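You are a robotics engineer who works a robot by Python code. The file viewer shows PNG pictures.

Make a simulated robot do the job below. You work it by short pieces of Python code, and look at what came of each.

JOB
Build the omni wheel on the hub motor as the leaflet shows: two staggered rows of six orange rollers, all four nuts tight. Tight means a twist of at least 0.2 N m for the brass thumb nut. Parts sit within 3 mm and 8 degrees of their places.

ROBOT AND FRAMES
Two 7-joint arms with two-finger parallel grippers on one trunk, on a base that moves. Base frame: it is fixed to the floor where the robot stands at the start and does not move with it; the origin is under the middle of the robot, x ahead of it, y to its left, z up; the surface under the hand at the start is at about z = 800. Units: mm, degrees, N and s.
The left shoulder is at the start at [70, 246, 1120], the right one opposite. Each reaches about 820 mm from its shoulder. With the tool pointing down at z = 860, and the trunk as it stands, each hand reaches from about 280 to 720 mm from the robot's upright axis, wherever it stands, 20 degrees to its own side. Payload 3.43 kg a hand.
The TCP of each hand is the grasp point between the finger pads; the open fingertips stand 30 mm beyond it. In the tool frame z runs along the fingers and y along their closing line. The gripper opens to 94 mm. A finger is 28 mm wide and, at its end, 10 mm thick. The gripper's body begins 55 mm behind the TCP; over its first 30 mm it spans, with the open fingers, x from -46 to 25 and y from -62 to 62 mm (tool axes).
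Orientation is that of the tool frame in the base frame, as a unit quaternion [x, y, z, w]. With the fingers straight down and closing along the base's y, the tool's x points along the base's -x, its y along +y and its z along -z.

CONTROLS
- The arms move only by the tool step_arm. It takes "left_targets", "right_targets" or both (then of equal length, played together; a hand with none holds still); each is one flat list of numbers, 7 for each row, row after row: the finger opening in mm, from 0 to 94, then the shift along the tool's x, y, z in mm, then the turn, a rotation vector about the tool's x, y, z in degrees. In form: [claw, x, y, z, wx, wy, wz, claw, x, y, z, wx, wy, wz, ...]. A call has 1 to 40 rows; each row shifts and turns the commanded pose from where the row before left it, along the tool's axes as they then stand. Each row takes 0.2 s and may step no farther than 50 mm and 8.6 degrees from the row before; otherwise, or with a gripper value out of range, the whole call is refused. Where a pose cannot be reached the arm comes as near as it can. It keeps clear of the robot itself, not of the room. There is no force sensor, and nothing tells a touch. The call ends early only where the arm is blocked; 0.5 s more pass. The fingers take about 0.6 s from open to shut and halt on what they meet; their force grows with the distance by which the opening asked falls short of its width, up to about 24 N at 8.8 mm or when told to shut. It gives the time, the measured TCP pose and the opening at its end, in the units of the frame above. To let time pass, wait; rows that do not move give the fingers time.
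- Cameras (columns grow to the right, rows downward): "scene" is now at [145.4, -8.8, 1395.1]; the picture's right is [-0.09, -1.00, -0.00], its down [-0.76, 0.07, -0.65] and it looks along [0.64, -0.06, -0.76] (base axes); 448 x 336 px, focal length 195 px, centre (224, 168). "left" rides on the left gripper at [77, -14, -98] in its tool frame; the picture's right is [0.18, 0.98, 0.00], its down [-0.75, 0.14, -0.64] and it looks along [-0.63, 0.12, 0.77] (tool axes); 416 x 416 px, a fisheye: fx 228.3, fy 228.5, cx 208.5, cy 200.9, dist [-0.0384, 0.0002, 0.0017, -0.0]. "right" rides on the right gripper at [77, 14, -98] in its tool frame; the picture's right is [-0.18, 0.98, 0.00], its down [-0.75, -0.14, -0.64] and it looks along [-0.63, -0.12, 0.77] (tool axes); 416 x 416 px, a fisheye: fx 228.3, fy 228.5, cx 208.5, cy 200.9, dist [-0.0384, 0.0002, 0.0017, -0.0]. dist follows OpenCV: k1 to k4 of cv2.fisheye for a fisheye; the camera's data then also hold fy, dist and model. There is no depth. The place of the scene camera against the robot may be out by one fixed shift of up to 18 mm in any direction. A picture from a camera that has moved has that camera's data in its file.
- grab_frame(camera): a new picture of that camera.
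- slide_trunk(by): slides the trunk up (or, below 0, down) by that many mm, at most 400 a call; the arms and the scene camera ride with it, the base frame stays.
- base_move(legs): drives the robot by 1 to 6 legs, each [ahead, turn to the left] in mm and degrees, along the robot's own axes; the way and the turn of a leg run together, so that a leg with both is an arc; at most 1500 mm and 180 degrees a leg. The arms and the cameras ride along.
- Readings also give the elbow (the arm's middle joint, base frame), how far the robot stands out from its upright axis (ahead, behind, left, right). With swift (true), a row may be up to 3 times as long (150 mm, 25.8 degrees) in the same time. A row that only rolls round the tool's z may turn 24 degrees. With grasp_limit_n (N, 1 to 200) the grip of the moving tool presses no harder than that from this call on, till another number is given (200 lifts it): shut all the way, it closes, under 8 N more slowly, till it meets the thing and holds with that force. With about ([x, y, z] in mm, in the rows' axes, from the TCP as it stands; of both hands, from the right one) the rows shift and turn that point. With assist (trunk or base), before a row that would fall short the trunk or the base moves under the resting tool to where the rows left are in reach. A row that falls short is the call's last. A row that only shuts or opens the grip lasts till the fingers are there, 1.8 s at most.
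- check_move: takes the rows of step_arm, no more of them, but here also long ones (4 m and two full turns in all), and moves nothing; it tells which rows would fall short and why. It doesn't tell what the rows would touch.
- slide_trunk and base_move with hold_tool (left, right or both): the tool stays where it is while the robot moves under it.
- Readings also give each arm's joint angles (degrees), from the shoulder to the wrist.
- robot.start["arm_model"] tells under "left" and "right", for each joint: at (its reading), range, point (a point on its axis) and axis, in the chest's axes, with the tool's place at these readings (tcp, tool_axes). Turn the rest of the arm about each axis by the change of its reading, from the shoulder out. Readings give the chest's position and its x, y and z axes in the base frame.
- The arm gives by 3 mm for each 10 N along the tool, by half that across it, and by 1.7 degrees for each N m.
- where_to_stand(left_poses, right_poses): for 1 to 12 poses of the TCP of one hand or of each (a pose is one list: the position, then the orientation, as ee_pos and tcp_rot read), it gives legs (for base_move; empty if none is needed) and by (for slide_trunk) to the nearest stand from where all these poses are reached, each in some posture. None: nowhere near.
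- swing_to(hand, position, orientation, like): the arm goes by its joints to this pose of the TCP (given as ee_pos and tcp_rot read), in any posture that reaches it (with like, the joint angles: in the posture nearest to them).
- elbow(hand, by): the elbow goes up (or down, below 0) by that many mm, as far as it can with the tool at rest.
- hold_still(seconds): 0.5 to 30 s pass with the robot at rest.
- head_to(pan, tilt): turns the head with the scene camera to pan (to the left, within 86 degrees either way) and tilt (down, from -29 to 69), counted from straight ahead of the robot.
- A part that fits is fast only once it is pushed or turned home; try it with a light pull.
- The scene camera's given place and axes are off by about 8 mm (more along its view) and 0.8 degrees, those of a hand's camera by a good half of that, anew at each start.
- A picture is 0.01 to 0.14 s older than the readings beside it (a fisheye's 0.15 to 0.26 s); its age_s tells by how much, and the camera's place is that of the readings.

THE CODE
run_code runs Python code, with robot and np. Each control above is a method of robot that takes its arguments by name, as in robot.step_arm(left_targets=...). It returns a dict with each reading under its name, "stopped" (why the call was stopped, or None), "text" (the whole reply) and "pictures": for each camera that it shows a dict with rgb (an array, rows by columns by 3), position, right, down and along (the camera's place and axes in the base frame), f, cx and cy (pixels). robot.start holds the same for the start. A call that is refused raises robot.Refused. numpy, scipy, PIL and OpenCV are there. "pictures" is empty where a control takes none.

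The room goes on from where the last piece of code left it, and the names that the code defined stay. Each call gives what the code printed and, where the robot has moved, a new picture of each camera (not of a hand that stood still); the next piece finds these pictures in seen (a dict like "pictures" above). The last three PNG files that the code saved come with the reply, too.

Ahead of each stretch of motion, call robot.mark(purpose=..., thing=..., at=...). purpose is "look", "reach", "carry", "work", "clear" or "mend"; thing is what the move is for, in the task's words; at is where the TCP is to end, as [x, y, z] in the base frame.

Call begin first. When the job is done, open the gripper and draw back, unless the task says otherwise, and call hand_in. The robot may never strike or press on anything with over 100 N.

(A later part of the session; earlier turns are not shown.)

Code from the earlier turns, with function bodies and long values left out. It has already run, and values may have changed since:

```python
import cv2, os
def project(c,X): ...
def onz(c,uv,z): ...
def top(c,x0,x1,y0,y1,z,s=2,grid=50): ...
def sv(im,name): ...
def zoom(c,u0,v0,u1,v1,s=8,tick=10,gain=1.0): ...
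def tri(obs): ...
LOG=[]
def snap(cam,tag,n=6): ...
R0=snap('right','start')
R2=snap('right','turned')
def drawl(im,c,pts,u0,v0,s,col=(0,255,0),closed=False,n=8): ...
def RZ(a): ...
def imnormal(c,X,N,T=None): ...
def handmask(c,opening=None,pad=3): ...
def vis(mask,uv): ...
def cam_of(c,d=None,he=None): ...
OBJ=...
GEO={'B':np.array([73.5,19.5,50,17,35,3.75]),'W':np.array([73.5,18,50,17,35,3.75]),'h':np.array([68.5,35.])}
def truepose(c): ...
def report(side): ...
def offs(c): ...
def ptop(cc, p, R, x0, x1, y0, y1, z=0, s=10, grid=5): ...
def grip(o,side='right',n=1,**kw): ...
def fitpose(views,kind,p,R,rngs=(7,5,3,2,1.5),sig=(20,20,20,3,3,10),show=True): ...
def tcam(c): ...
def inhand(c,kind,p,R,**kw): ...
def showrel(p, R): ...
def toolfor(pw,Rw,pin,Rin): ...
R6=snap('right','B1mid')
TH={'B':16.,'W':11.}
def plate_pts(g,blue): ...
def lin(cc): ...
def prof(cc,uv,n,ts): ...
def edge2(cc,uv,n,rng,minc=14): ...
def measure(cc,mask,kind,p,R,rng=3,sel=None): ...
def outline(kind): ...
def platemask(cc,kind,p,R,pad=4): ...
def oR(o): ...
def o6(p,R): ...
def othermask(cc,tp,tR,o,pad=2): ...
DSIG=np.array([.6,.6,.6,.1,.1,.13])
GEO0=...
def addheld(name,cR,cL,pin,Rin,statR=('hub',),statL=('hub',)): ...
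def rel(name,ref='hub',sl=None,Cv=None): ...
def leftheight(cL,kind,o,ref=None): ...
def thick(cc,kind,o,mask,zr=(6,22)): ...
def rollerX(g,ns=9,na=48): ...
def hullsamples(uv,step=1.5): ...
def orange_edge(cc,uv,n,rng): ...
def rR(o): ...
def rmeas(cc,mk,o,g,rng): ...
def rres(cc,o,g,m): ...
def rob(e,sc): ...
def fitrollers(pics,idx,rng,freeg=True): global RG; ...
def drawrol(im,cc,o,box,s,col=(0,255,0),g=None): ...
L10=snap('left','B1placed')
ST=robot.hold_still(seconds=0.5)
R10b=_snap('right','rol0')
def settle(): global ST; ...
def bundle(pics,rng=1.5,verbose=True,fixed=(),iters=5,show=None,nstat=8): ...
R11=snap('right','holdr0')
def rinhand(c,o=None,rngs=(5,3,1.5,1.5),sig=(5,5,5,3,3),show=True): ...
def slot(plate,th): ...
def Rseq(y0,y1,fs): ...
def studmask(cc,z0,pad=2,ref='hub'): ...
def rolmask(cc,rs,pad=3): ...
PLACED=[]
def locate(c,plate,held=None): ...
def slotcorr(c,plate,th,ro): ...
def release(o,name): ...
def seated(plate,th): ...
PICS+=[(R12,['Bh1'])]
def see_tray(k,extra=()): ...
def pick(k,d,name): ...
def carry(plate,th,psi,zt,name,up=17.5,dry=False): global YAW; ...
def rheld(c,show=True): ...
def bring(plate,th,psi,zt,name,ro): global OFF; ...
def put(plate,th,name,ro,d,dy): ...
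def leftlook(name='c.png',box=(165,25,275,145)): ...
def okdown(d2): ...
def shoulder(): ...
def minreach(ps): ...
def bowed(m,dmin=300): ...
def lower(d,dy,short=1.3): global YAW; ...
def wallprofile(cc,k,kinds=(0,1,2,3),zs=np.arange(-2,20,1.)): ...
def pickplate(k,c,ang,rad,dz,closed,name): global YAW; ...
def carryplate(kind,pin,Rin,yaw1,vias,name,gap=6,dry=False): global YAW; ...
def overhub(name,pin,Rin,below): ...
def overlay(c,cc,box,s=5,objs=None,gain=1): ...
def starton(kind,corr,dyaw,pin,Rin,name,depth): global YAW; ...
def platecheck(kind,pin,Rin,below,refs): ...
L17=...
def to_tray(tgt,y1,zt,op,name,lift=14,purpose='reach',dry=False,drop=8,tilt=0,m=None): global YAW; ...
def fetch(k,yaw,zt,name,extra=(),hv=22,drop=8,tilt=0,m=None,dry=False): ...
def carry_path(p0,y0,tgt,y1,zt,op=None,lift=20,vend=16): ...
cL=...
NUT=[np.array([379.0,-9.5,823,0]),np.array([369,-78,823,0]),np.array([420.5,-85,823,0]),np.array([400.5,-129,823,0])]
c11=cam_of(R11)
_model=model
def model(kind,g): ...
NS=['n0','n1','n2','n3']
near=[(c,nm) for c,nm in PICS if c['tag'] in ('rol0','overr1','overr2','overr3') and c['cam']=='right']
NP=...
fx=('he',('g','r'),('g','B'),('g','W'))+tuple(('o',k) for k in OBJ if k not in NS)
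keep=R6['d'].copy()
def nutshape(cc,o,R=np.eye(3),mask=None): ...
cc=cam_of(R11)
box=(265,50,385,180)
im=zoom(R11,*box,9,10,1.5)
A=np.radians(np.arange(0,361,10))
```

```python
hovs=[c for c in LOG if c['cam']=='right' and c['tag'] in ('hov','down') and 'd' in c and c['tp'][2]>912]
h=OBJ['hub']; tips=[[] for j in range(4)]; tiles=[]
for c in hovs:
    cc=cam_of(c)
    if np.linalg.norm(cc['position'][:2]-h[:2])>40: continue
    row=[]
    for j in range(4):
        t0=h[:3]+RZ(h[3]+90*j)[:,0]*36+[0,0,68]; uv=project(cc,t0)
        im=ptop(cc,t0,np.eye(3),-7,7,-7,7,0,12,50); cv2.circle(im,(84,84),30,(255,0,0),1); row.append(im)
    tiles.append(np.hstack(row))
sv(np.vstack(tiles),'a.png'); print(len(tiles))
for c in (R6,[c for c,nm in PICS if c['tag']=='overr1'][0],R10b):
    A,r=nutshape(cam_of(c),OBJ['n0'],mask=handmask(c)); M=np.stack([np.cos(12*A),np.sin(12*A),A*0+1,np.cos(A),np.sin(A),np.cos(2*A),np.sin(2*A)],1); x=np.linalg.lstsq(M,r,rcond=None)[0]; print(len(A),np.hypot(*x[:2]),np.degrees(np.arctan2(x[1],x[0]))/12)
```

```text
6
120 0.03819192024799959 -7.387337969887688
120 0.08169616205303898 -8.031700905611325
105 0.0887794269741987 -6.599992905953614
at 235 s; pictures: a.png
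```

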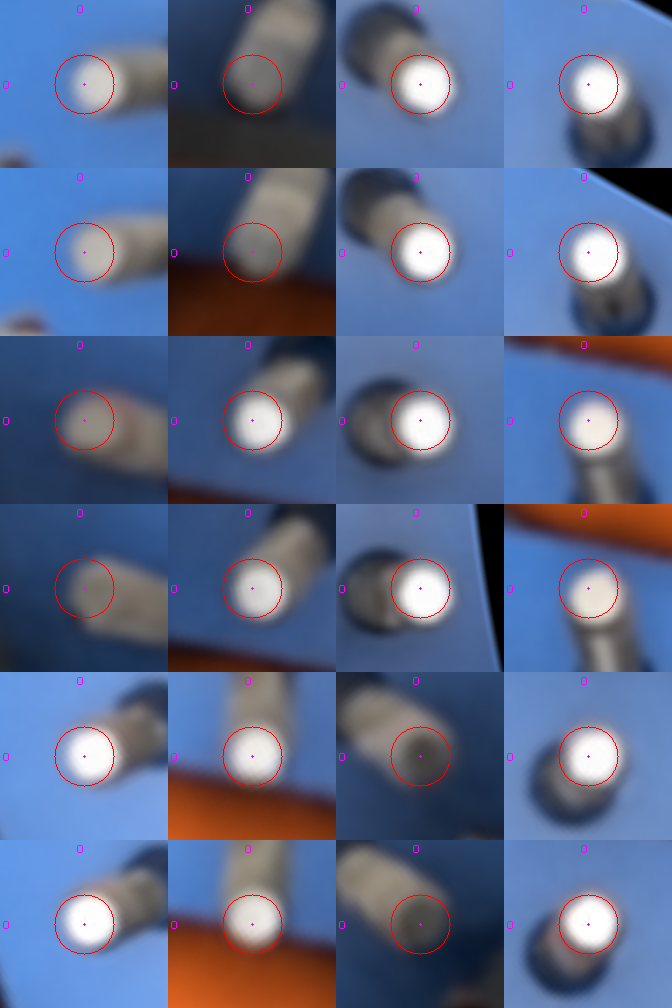

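```python
release(73,'second white plate')
OBJ['Wh2']=np.array([492.4,220.7,897.0,169.15]); ROW2=list(PLACED); PLACED.clear()
LEFTN=list(NS); OFFT=np.array([-1.0,-0.8,0.3]); ND=22.0
def nutfit(c,p0,sig=(5,5,.3),rngs=(5,3,1.5,1.5),show=True,pad=0):
    cc=tcam(c); mk=handmask(c,pad=pad); Rn=np.diag([1.,-1,-1])
    a,b=fitpose([(cc,mk)],'n',np.array(p0,float),Rn,rngs=rngs,sig=tuple(sig)+(.3,.3,.01),show=show)
    A,r=nutshape(cc,a,Rn,mk); M=np.stack([np.cos(12*A),np.sin(12*A),A*0+1,np.cos(A),np.sin(A)],1); x=np.linalg.lstsq(M,r,rcond=None)[0]
    ph=np.degrees(np.arctan2(x[1],x[0]))/12
    if show: print('  nut in tool axes',a,'corner phase %.1f amp %.2f n %d'%(ph,np.hypot(*x[:2]),len(A)))
    return a,ph
def overnut(k,psi,zt,name,hv=20):
    if not to_tray(OBJ[k][:3]+[0,0,ND+hv]-OFFT,psi,zt,35,name,lift=12): return None
    c=snap('right','over'+k); c['dsig']=DSIG*[1.5,1.5,1.2,1,1,1]
    for rng in (4,2,1.5): bundle([(c,LEFTN)],rng,rng==1.5,fixed=('he','o','g'),iters=3)
    tp,tR=truepose(c); a,ph=nutfit(c,tR.T@(OBJ[k][:3]-tp),sig=(3,3,1.0),rngs=(2,1.5)); print('true-cmd',offs(c)[0])
    sv(overlay(c,tcam(c),(120,90,300,230),6,{'n':(a,np.diag([1.,-1,-1]))}),'a.png')
    return c,a,ph
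rn=overnut('n0',-82.5,958,'thumb nut 1')
L18=snap('left','W2placed'); cl=cam_of(L18,cL['d']); a,b=fitpose([(cl,handmask(L18)|studmask(cl,897))],'W',OBJ['Wh2'][:3],oR(OBJ['Wh2']),rngs=(2,1.5),sig=(1,.5,1,1,1,1)); print(o6(a,b))
sv(overlay(L18,cl,(155,20,275,145),8,{'W':OBJ['Wh2']}),'c.png')
```

```text
right t 240.6 cmd [381.24  -6.93 862.33] read-cmd [-2.04 -1.57  0.47] [ 0.24  0.1  -0.21] open 35.5 q [119.4, 15.6, 21.1, 125.8, 73.9, 30.1, 16.6] chest z 1240.3
right overn0 [-0.02 -0.52 -0.22  0.02 -0.    0.  ] +- [0.22 0.58 0.53 0.1  0.1  0.13]
[('rovern0', 'n1', 77, 0.41)]
  fit n n 5 mad 0.18 inl 0.80 moved [-0.84  0.65 -0.04  0.    0.    0.  ] sd [0.64 1.31 0.99 0.3  0.3  0.01]
  nut in tool axes [-0.01  1.41 41.11] corner phase 13.3 amp 0.66 n 8
true-cmd [-1.55 -1.9  -0.55]
  fit W n 191 mad 0.15 inl 1.00 moved [ 0.14  0.15 -0.24 -0.05  0.05 -0.02] sd [0.17 0.36 0.26 0.13 0.16 0.25]
[492.54 220.85 896.76 169.13  -0.05   0.05]
at 241 s; pictures: scene, right, a.png, c.png
```

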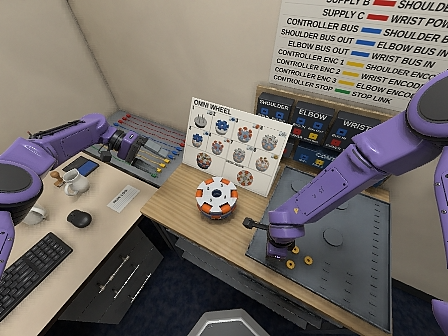

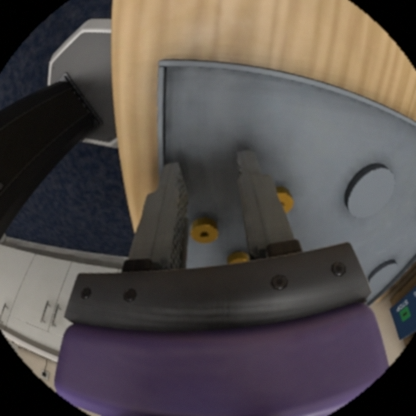

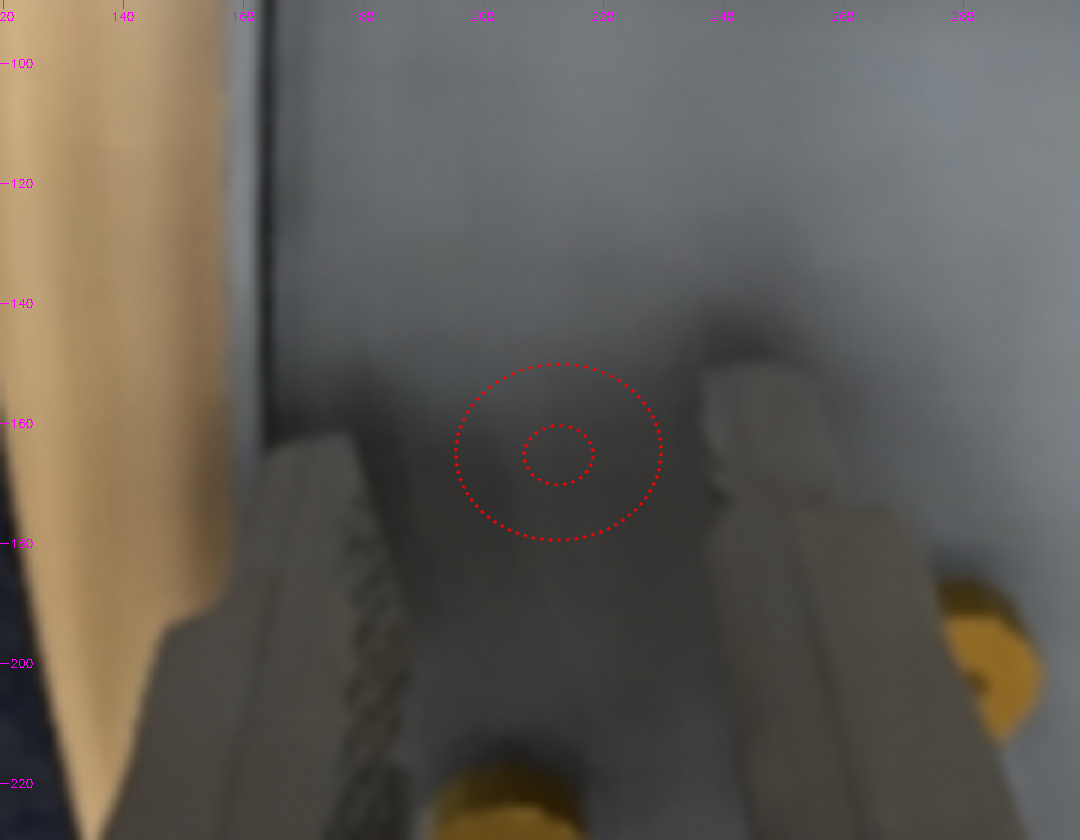

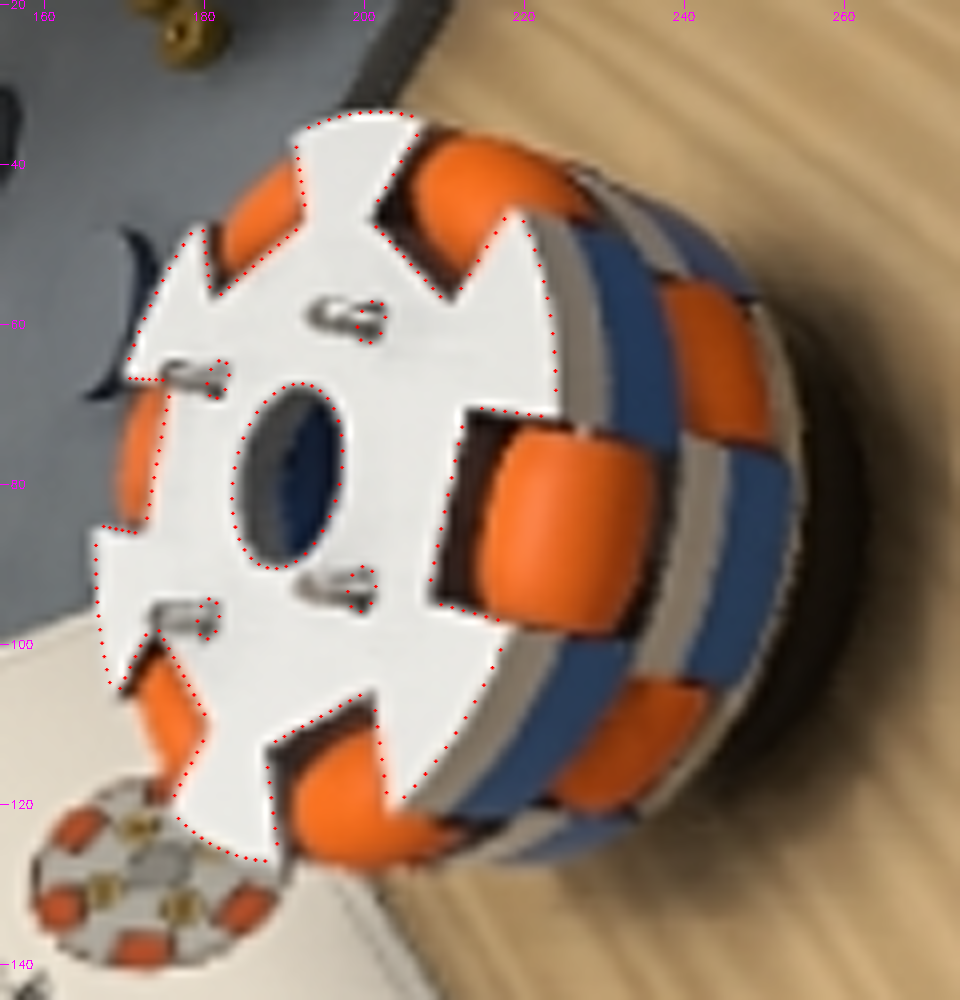

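```python
c=rn[0]; cc=cam_of(c,np.zeros(6))
sv(top(cc,300,520,-180,90,820.6,4),'a.png')
sv(np.hstack([zoom(L18,100,0,250,70,5,10,1.3),zoom(L17,100,0,250,70,5,10,1.3)]),'b.png')
S_=snap('scene','lost'); sv(zoom(S_,230,190,350,300,9,10,1.3),'c.png')
print(ST['text'])
```

```text
clock: 240.6
left_ee_pos: [476.0, 439.1, 1010.7]
left_tcp_rot: [-0.115, 0.877, -0.467, 0.004]
left_opening: 93.8
left_joint angles: [93.3, 21.8, 38.1, 35.3, 43.3, -107.1, 13.1]
left_elbow: [173.1, 450.5, 1233.9]
right_ee_pos: [379.2, -8.5, 862.8]
right_tcp_rot: [0.661, 0.751, 0.001, -0.002]
right_opening: 35.5
right_joint angles: [119.4, 15.6, 21.1, 125.8, 73.9, 30.1, 16.6]
right_elbow: [429.0, -145.9, 1354.5]
trunk travel left (down, up): [-819.0, 21.0]
robot x, y, heading: [-3.5, 0.6, 24.9]
stands out: [716.0, 272.0, 415.0, 380.0]
chest position: [0.1, -0.7, 1240.3]
chest axes: [[0.9073, 0.4205, -0.0002], [-0.4205, 0.9073, 0.0], [0.0002, 0.0001, 1.0]]
head pan, tilt: [-5.2, 49.8]
at 241 s; pictures: a.png, b.png, c.png
```

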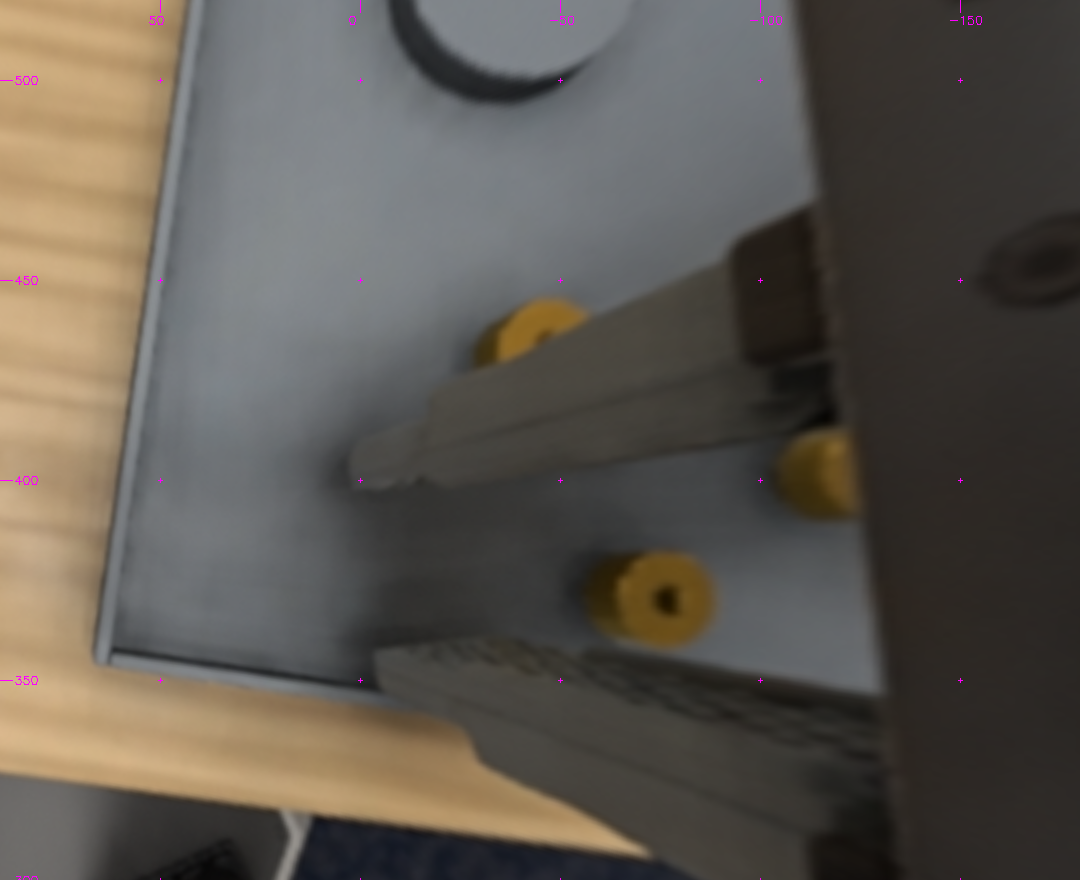

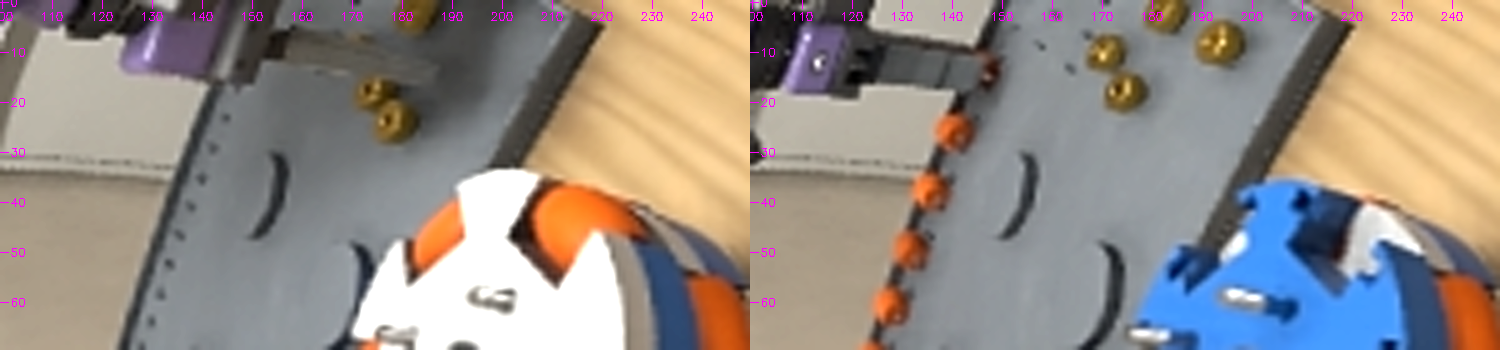

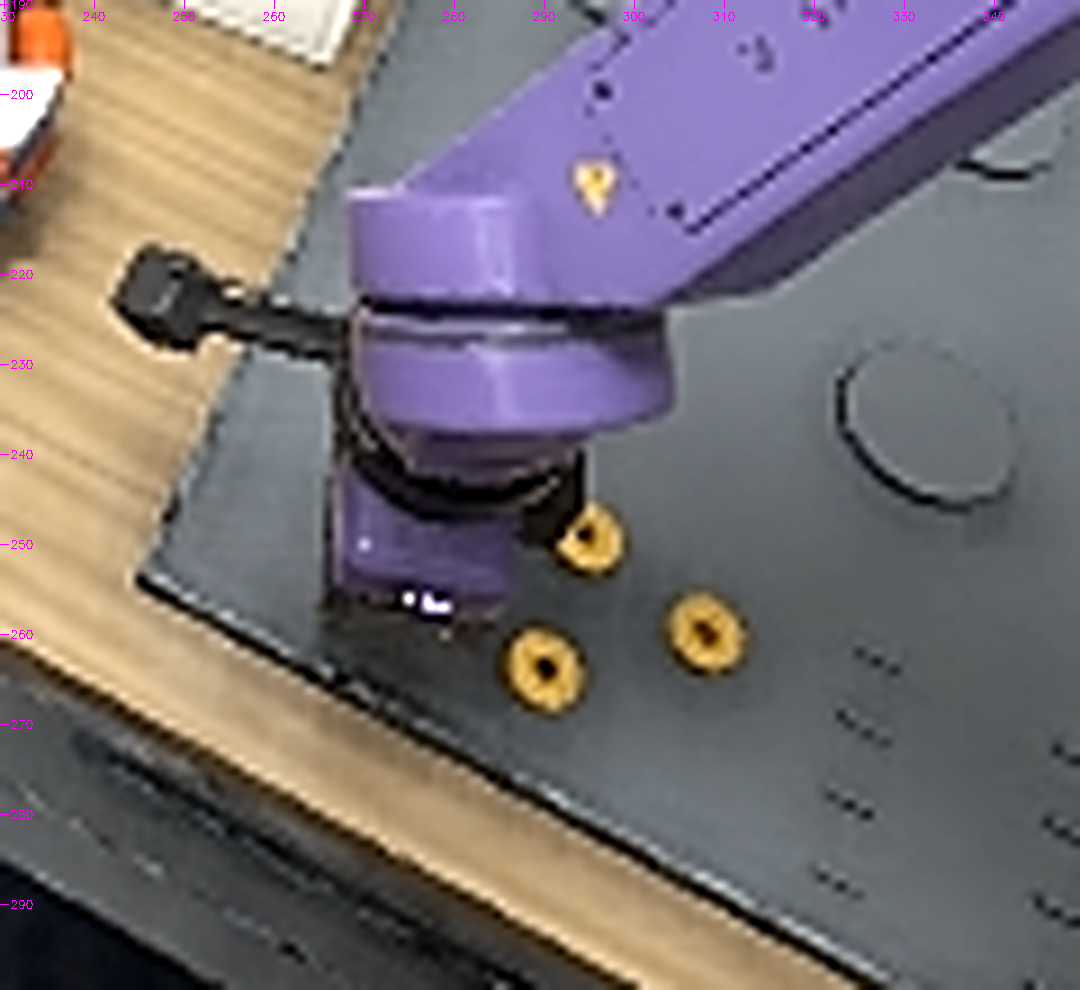

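```python
import inspect
cR=snap('right','n0lost'); cS=snap('scene','n0lost'); cLf=snap('left','n0lost')
from PIL import Image
Image.fromarray(cR['rgb']).resize((1040,1040),Image.BICUBIC).save('a.png')
Image.fromarray(cS['rgb']).resize((1344,1008),Image.BICUBIC).save('b.png')
Image.fromarray(cLf['rgb']).resize((1040,1040),Image.BICUBIC).save('c.png')
print(ST['text'])
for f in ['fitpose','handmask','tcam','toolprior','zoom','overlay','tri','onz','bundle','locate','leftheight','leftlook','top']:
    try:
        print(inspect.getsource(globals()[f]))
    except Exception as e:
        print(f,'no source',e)
```

```text
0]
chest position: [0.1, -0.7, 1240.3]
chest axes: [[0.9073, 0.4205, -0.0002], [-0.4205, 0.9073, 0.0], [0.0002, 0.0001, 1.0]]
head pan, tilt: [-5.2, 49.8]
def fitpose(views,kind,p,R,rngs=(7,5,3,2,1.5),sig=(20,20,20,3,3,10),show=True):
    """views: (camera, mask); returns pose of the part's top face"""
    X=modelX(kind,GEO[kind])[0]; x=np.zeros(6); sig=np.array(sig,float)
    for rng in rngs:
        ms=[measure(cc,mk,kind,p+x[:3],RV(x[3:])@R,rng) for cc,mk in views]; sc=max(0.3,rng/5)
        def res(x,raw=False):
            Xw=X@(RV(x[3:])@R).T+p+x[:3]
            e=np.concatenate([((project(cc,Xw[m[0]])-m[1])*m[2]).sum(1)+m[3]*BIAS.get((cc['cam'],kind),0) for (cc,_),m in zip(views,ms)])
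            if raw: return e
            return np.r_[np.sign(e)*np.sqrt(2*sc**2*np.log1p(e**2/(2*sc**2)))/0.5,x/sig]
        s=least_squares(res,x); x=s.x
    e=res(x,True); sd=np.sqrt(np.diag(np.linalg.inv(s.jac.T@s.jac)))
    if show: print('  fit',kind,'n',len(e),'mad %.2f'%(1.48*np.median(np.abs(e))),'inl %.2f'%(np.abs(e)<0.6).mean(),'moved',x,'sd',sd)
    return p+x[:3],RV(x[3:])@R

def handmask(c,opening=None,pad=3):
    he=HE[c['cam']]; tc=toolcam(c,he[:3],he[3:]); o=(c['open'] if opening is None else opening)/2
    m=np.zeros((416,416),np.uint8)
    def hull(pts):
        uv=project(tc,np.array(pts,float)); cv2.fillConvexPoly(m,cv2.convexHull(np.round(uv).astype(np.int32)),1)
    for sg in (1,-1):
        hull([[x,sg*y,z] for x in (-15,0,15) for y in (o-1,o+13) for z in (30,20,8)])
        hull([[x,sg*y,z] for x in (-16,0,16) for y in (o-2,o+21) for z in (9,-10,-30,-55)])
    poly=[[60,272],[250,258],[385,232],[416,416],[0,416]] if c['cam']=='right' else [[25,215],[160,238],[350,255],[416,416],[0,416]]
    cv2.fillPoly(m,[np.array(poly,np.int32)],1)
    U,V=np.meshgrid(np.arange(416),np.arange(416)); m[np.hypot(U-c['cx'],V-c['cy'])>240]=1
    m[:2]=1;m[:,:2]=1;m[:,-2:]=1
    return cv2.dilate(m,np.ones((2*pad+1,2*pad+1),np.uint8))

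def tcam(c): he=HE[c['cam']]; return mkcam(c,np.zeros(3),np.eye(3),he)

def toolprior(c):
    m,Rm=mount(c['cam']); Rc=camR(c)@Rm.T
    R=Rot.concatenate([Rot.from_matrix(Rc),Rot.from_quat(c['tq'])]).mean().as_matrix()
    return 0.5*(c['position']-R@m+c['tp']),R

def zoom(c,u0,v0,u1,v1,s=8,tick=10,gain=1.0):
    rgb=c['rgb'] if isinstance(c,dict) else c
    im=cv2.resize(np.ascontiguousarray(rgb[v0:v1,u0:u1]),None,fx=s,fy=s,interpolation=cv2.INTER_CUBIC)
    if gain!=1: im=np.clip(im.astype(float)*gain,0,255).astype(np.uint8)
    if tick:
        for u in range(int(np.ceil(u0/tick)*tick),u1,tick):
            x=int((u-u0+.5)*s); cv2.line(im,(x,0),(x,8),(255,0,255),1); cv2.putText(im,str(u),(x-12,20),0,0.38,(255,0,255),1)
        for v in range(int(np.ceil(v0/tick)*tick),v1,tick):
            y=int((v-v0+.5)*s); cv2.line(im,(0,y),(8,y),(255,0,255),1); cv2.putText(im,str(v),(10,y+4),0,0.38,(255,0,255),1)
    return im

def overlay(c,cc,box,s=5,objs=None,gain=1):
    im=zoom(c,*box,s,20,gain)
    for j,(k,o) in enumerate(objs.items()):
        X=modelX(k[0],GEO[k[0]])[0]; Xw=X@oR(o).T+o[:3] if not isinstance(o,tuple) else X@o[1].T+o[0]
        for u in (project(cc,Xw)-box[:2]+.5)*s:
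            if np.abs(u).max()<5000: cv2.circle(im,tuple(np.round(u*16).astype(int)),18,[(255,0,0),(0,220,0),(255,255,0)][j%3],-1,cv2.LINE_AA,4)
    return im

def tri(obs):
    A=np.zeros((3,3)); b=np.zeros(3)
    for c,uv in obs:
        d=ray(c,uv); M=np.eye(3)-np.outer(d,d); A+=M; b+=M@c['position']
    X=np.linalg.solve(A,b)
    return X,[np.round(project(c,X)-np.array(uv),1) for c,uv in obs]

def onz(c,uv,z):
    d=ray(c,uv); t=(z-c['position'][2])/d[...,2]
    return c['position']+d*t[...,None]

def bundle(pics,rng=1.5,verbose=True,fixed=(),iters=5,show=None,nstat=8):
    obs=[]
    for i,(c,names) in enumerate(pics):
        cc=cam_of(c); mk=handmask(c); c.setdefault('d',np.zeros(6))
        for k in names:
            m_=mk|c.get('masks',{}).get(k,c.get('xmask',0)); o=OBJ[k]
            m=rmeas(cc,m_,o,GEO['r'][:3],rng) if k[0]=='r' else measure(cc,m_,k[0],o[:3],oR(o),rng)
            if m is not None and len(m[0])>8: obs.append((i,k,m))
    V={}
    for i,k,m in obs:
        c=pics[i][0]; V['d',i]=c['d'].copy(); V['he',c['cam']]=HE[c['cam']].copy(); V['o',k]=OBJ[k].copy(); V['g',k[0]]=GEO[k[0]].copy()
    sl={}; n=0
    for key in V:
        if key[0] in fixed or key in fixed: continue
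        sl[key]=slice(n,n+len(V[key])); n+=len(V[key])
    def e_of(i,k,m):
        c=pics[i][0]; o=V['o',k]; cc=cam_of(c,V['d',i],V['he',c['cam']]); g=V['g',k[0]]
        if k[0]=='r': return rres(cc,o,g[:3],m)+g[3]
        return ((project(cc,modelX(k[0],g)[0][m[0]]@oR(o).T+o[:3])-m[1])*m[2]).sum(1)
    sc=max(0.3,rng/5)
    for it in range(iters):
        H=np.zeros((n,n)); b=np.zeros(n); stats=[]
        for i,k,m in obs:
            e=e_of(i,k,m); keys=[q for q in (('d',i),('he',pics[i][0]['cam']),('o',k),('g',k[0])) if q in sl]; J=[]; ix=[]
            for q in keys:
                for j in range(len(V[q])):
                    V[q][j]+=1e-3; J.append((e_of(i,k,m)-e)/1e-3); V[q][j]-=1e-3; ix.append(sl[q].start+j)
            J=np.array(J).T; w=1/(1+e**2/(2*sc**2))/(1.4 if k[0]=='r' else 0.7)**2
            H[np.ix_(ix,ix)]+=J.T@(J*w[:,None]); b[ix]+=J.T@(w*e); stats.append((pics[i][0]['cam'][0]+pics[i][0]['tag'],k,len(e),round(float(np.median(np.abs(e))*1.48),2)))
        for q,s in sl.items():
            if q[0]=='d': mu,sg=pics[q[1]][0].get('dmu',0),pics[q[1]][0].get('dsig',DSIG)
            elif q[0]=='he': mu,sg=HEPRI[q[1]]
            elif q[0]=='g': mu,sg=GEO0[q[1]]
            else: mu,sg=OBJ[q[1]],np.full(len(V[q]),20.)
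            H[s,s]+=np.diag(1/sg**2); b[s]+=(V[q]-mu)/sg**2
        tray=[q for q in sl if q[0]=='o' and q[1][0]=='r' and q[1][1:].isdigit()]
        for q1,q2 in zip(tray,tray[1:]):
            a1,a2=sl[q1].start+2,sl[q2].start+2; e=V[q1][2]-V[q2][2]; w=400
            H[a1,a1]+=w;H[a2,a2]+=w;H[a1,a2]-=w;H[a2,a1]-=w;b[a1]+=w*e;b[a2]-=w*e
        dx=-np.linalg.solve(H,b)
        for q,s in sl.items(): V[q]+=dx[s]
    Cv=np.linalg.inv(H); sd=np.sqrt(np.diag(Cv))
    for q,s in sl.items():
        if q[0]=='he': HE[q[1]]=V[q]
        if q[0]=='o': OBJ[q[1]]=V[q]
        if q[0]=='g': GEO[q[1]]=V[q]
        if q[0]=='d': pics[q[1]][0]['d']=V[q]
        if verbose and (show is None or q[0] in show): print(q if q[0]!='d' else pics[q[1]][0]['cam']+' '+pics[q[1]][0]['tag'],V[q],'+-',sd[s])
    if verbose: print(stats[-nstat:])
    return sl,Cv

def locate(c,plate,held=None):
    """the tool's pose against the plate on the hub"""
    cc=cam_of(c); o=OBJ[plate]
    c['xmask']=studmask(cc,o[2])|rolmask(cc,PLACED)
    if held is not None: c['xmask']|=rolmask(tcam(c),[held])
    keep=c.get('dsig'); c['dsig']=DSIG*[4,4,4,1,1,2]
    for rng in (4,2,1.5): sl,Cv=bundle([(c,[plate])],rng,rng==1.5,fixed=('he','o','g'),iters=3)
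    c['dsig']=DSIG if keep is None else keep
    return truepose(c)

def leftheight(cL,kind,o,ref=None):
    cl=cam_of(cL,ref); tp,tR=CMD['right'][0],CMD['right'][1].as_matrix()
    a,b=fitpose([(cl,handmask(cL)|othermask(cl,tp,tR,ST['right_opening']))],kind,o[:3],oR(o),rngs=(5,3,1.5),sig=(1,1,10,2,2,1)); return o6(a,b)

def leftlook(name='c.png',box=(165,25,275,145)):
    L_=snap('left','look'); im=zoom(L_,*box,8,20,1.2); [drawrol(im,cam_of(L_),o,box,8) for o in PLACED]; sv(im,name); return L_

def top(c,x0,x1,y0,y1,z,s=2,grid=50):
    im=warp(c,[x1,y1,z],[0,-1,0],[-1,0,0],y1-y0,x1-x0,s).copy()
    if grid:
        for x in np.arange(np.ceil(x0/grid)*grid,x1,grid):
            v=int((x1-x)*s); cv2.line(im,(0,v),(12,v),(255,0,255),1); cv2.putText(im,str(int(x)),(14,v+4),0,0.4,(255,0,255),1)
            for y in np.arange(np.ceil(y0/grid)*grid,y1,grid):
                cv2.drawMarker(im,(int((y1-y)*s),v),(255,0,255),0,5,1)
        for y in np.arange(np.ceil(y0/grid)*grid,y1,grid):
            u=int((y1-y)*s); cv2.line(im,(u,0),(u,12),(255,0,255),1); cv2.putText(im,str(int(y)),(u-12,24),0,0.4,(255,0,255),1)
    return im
at 241 s; pictures: a.png, b.png, c.png
```

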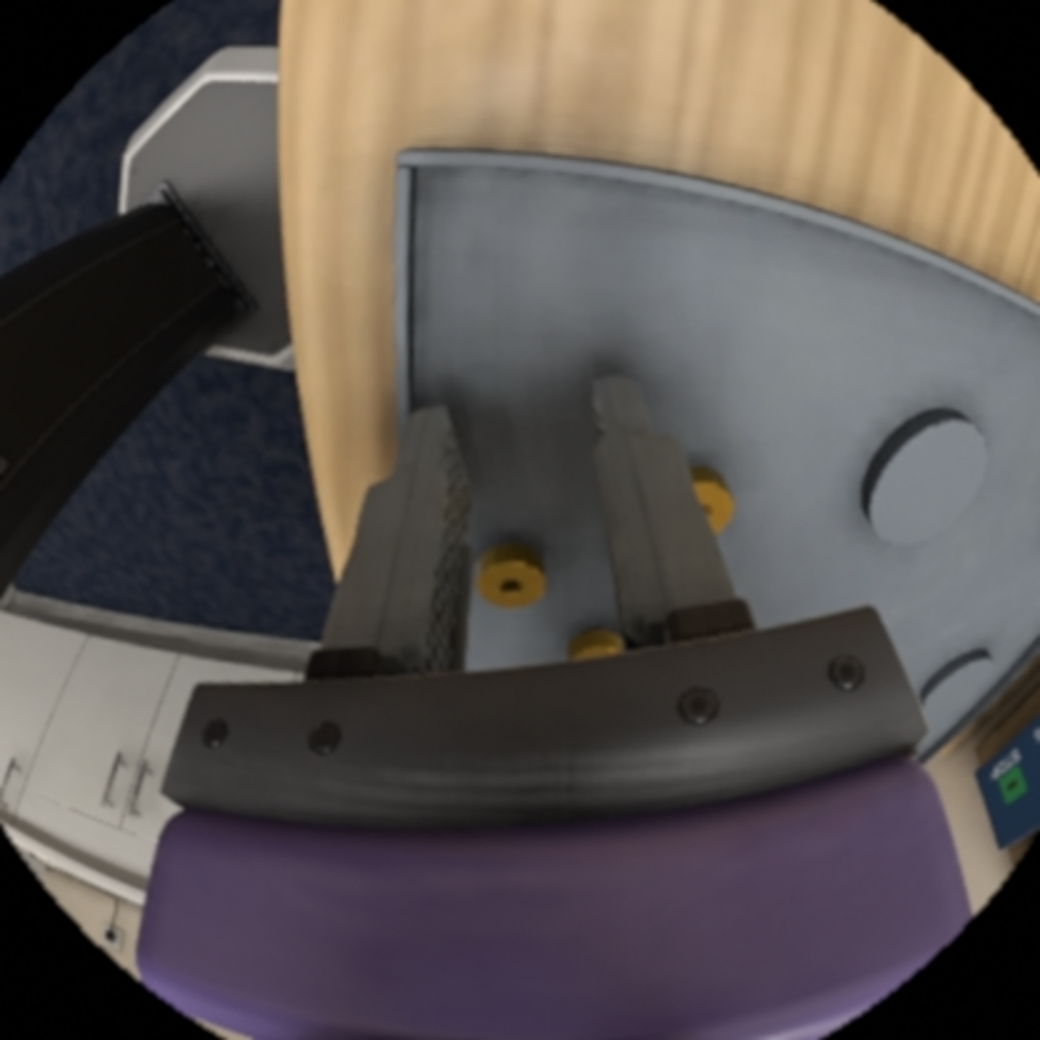

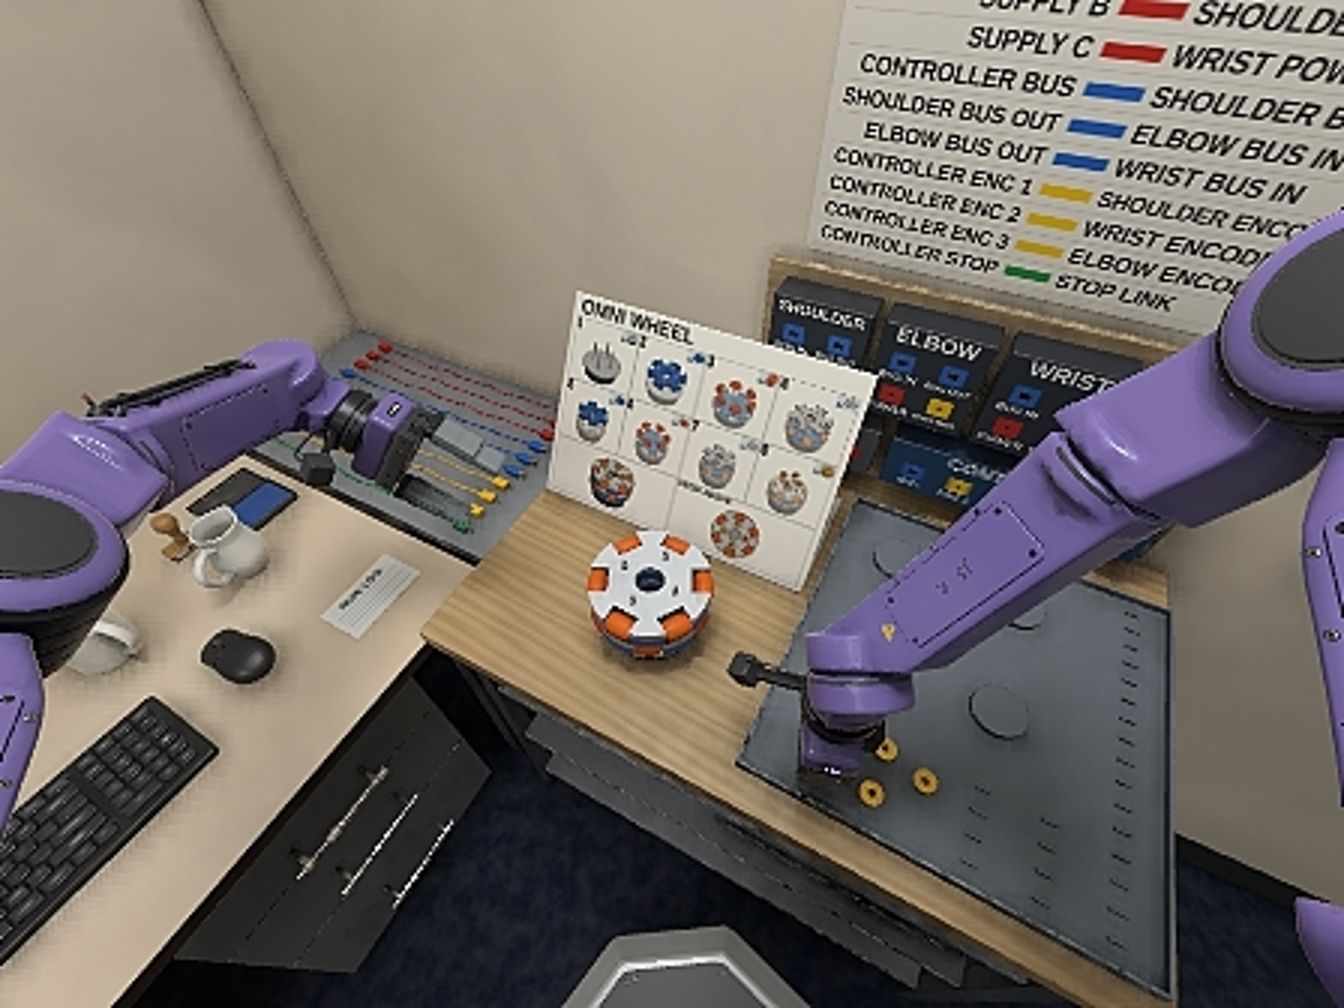

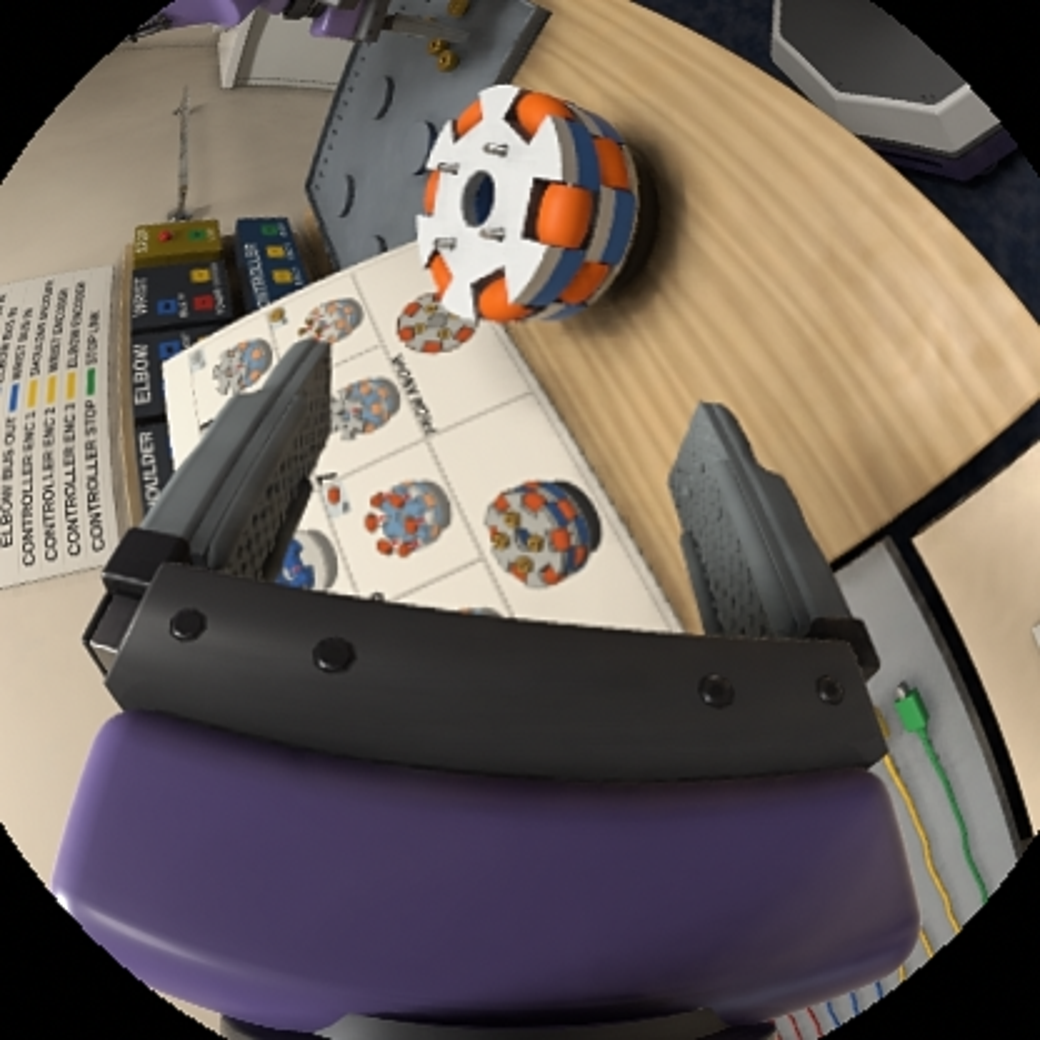

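```python
cR['dsig']=DSIG*[1.5,1.5,1.2,1,1,1]
for rng in (4,2,1.5): bundle([(cR,['n1','n3'])],rng,rng==1.5,fixed=('he','o','g'),iters=3)
cc=cam_of(cR)
print(offs(cR))
print('n0?',onz(cc,np.array([283.,203]),820.65))
ob={'n1':OBJ['n1'],'n2':OBJ['n2'],'n3':OBJ['n3'],'n0':OBJ['n0']}
sv(overlay(cR,cc,(160,130,320,280),7,ob,1.3),'a.png')
cl=cam_of(cLf,cL['d'])
sv(overlay(cLf,cl,(140,0,230,50),12,ob,1.3),'b.png')
sv(zoom(cS,260,220,330,285,14,10,1.2),'c.png')
for k in ob: print(k,project(cS,OBJ[k][:3]))
print(project(cS,np.array([434,-47,820.6])))
```

```text
right n0lost [-0.01 -0.51 -0.22  0.02 -0.    0.  ] +- [0.22 0.58 0.53 0.1  0.1  0.13]
[('rn0lost', 'n1', 77, 0.42)]
(array([-1.53, -1.9 , -0.56]), array([ 0.26,  0.15, -0.21]))
n0? [436.12 -45.81 820.65]
n1 [284.97 262.75]
n2 [289.36 248.48]
n3 [302.05 258.68]
n0 [264.91 252.36]
[279.04 241.35]
at 241 s; pictures: a.png, b.png, c.png
```

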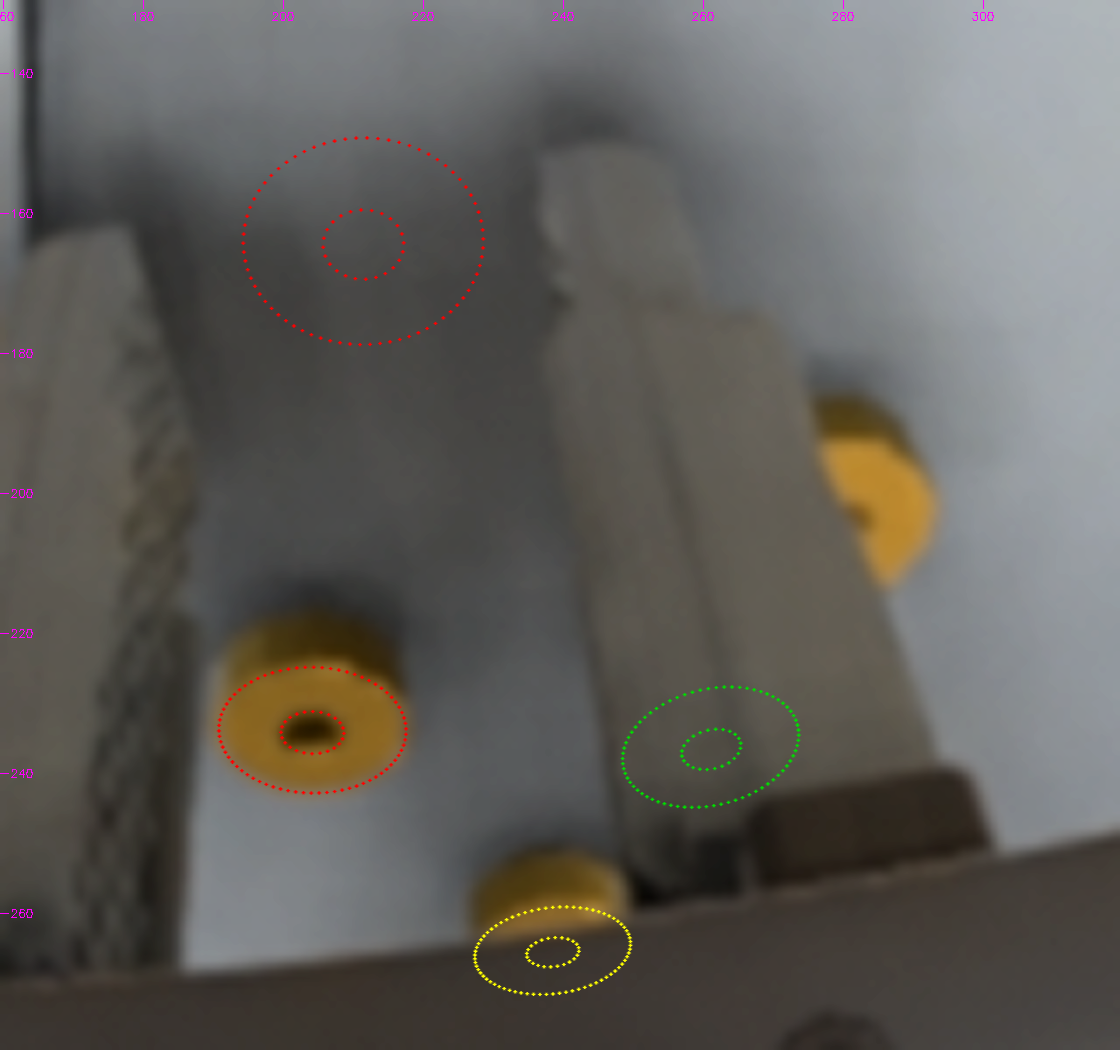

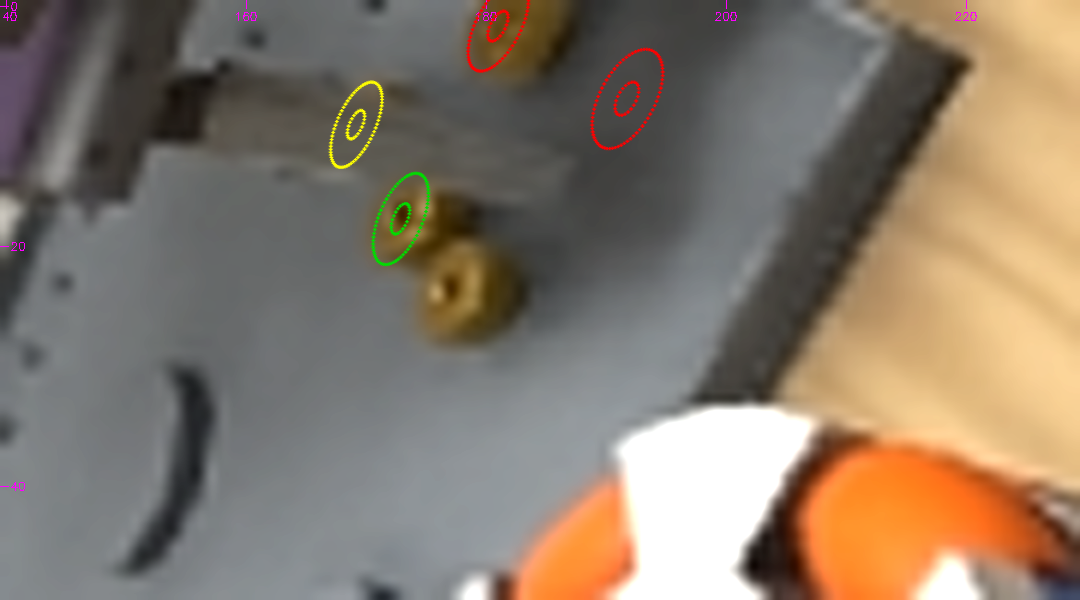

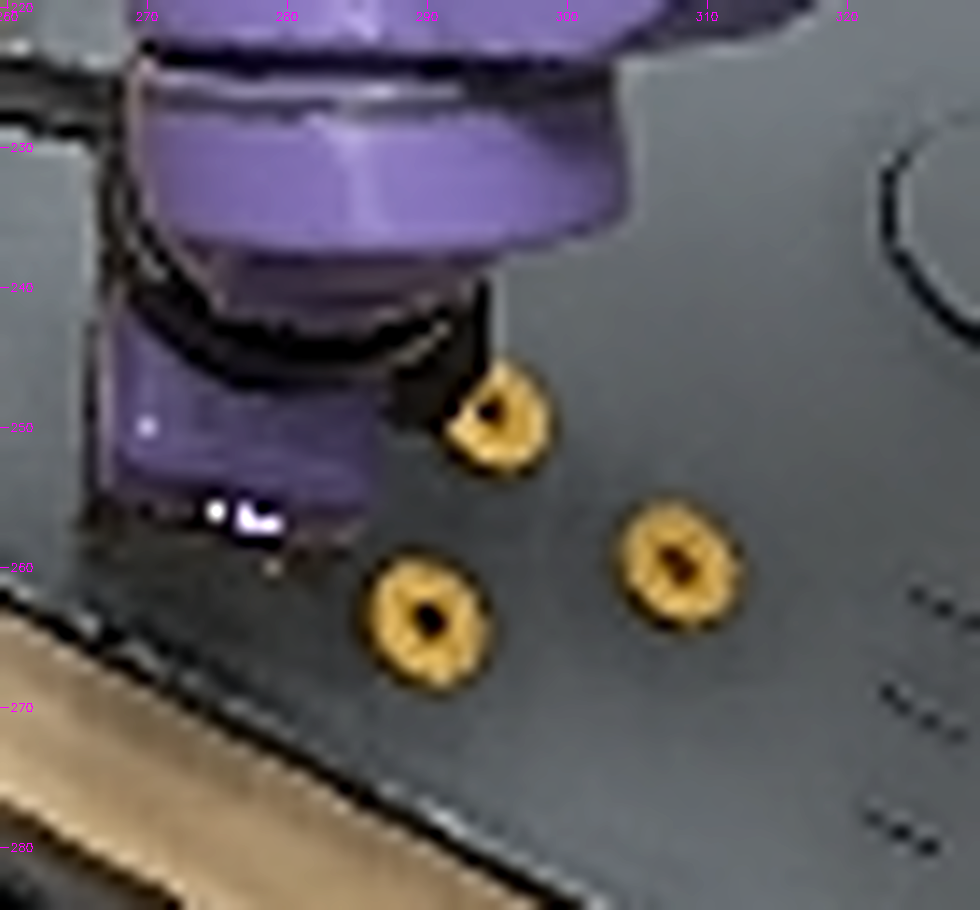

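```python
mk=handmask(cR,pad=0)
a,b=fitpose([(cc,mk)],'n',np.array([436.,-46,820.65]),np.eye(3),rngs=(4,3,2,1.5),sig=(5,5,.2,.3,.3,.01))
print(a)
a2,b2=fitpose([(cl,np.zeros((416,416),np.uint8))],'n',a,np.eye(3),rngs=(2,1.5),sig=(5,5,.2,.3,.3,.01)); print(a2)
print(tri([(cc,(282,204)),(cl,(177,23.6))]))
print('n2 by left',tri([(cam_of(cR),project(cc,OBJ['n2'][:3])),(cl,(173.3,17.7))]))
n0=np.r_[a,0]
im=overlay(cR,cc,(260,175,305,225),20,{'n0':n0},1.2)
sv(np.hstack([im,zoom(cR,260,175,305,225,20,10,1.2)]),'a.png')
cL12=snap('left','n0',n=16)
sv(np.hstack([overlay(cL12,cl,(165,8,190,33),30,{'n0':n0,'n2':OBJ['n2']},1.4),zoom(cL12,165,8,190,33,30,10,1.4)]),'b.png')
```

```text
numpy/_core/fromnumeric.py:3860: RuntimeWarning: Mean of empty slice.
  return _methods._mean(a, axis=axis, dtype=dtype,
numpy/_core/_methods.py:144: RuntimeWarning: invalid value encountered in scalar divide
  ret = ret.dtype.type(ret / rcount)
code22:14: RuntimeWarning: Mean of empty slice.
  if show: print('  fit',kind,'n',len(e),'mad %.2f'%(1.48*np.median(np.abs(e))),'inl %.2f'%(np.abs(e)<0.6).mean(),'moved',x,'sd',sd)
  fit n n 0 mad nan inl nan moved [ 0. -0.  0.  0. -0.  0.] sd [5.   5.   0.2  0.3  0.3  0.01]
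[436.   -46.   820.65]
  fit n n 52 mad 0.39 inl 0.83 moved [-2.38  0.74  0.01 -0.11 -0.04  0.  ] sd [0.42 0.8  0.2  0.3  0.3  0.01]
[433.62 -45.26 820.66]
(array([433.72, -44.86, 822.19]), [array([-1.2, -0.5]), array([-0.3,  0.3])])
n2 by left (array([421.61, -86.75, 818.59]), [array([-0.4, -0.2]), array([-0.1,  0.1])])
at 241 s; pictures: a.png, b.png
```

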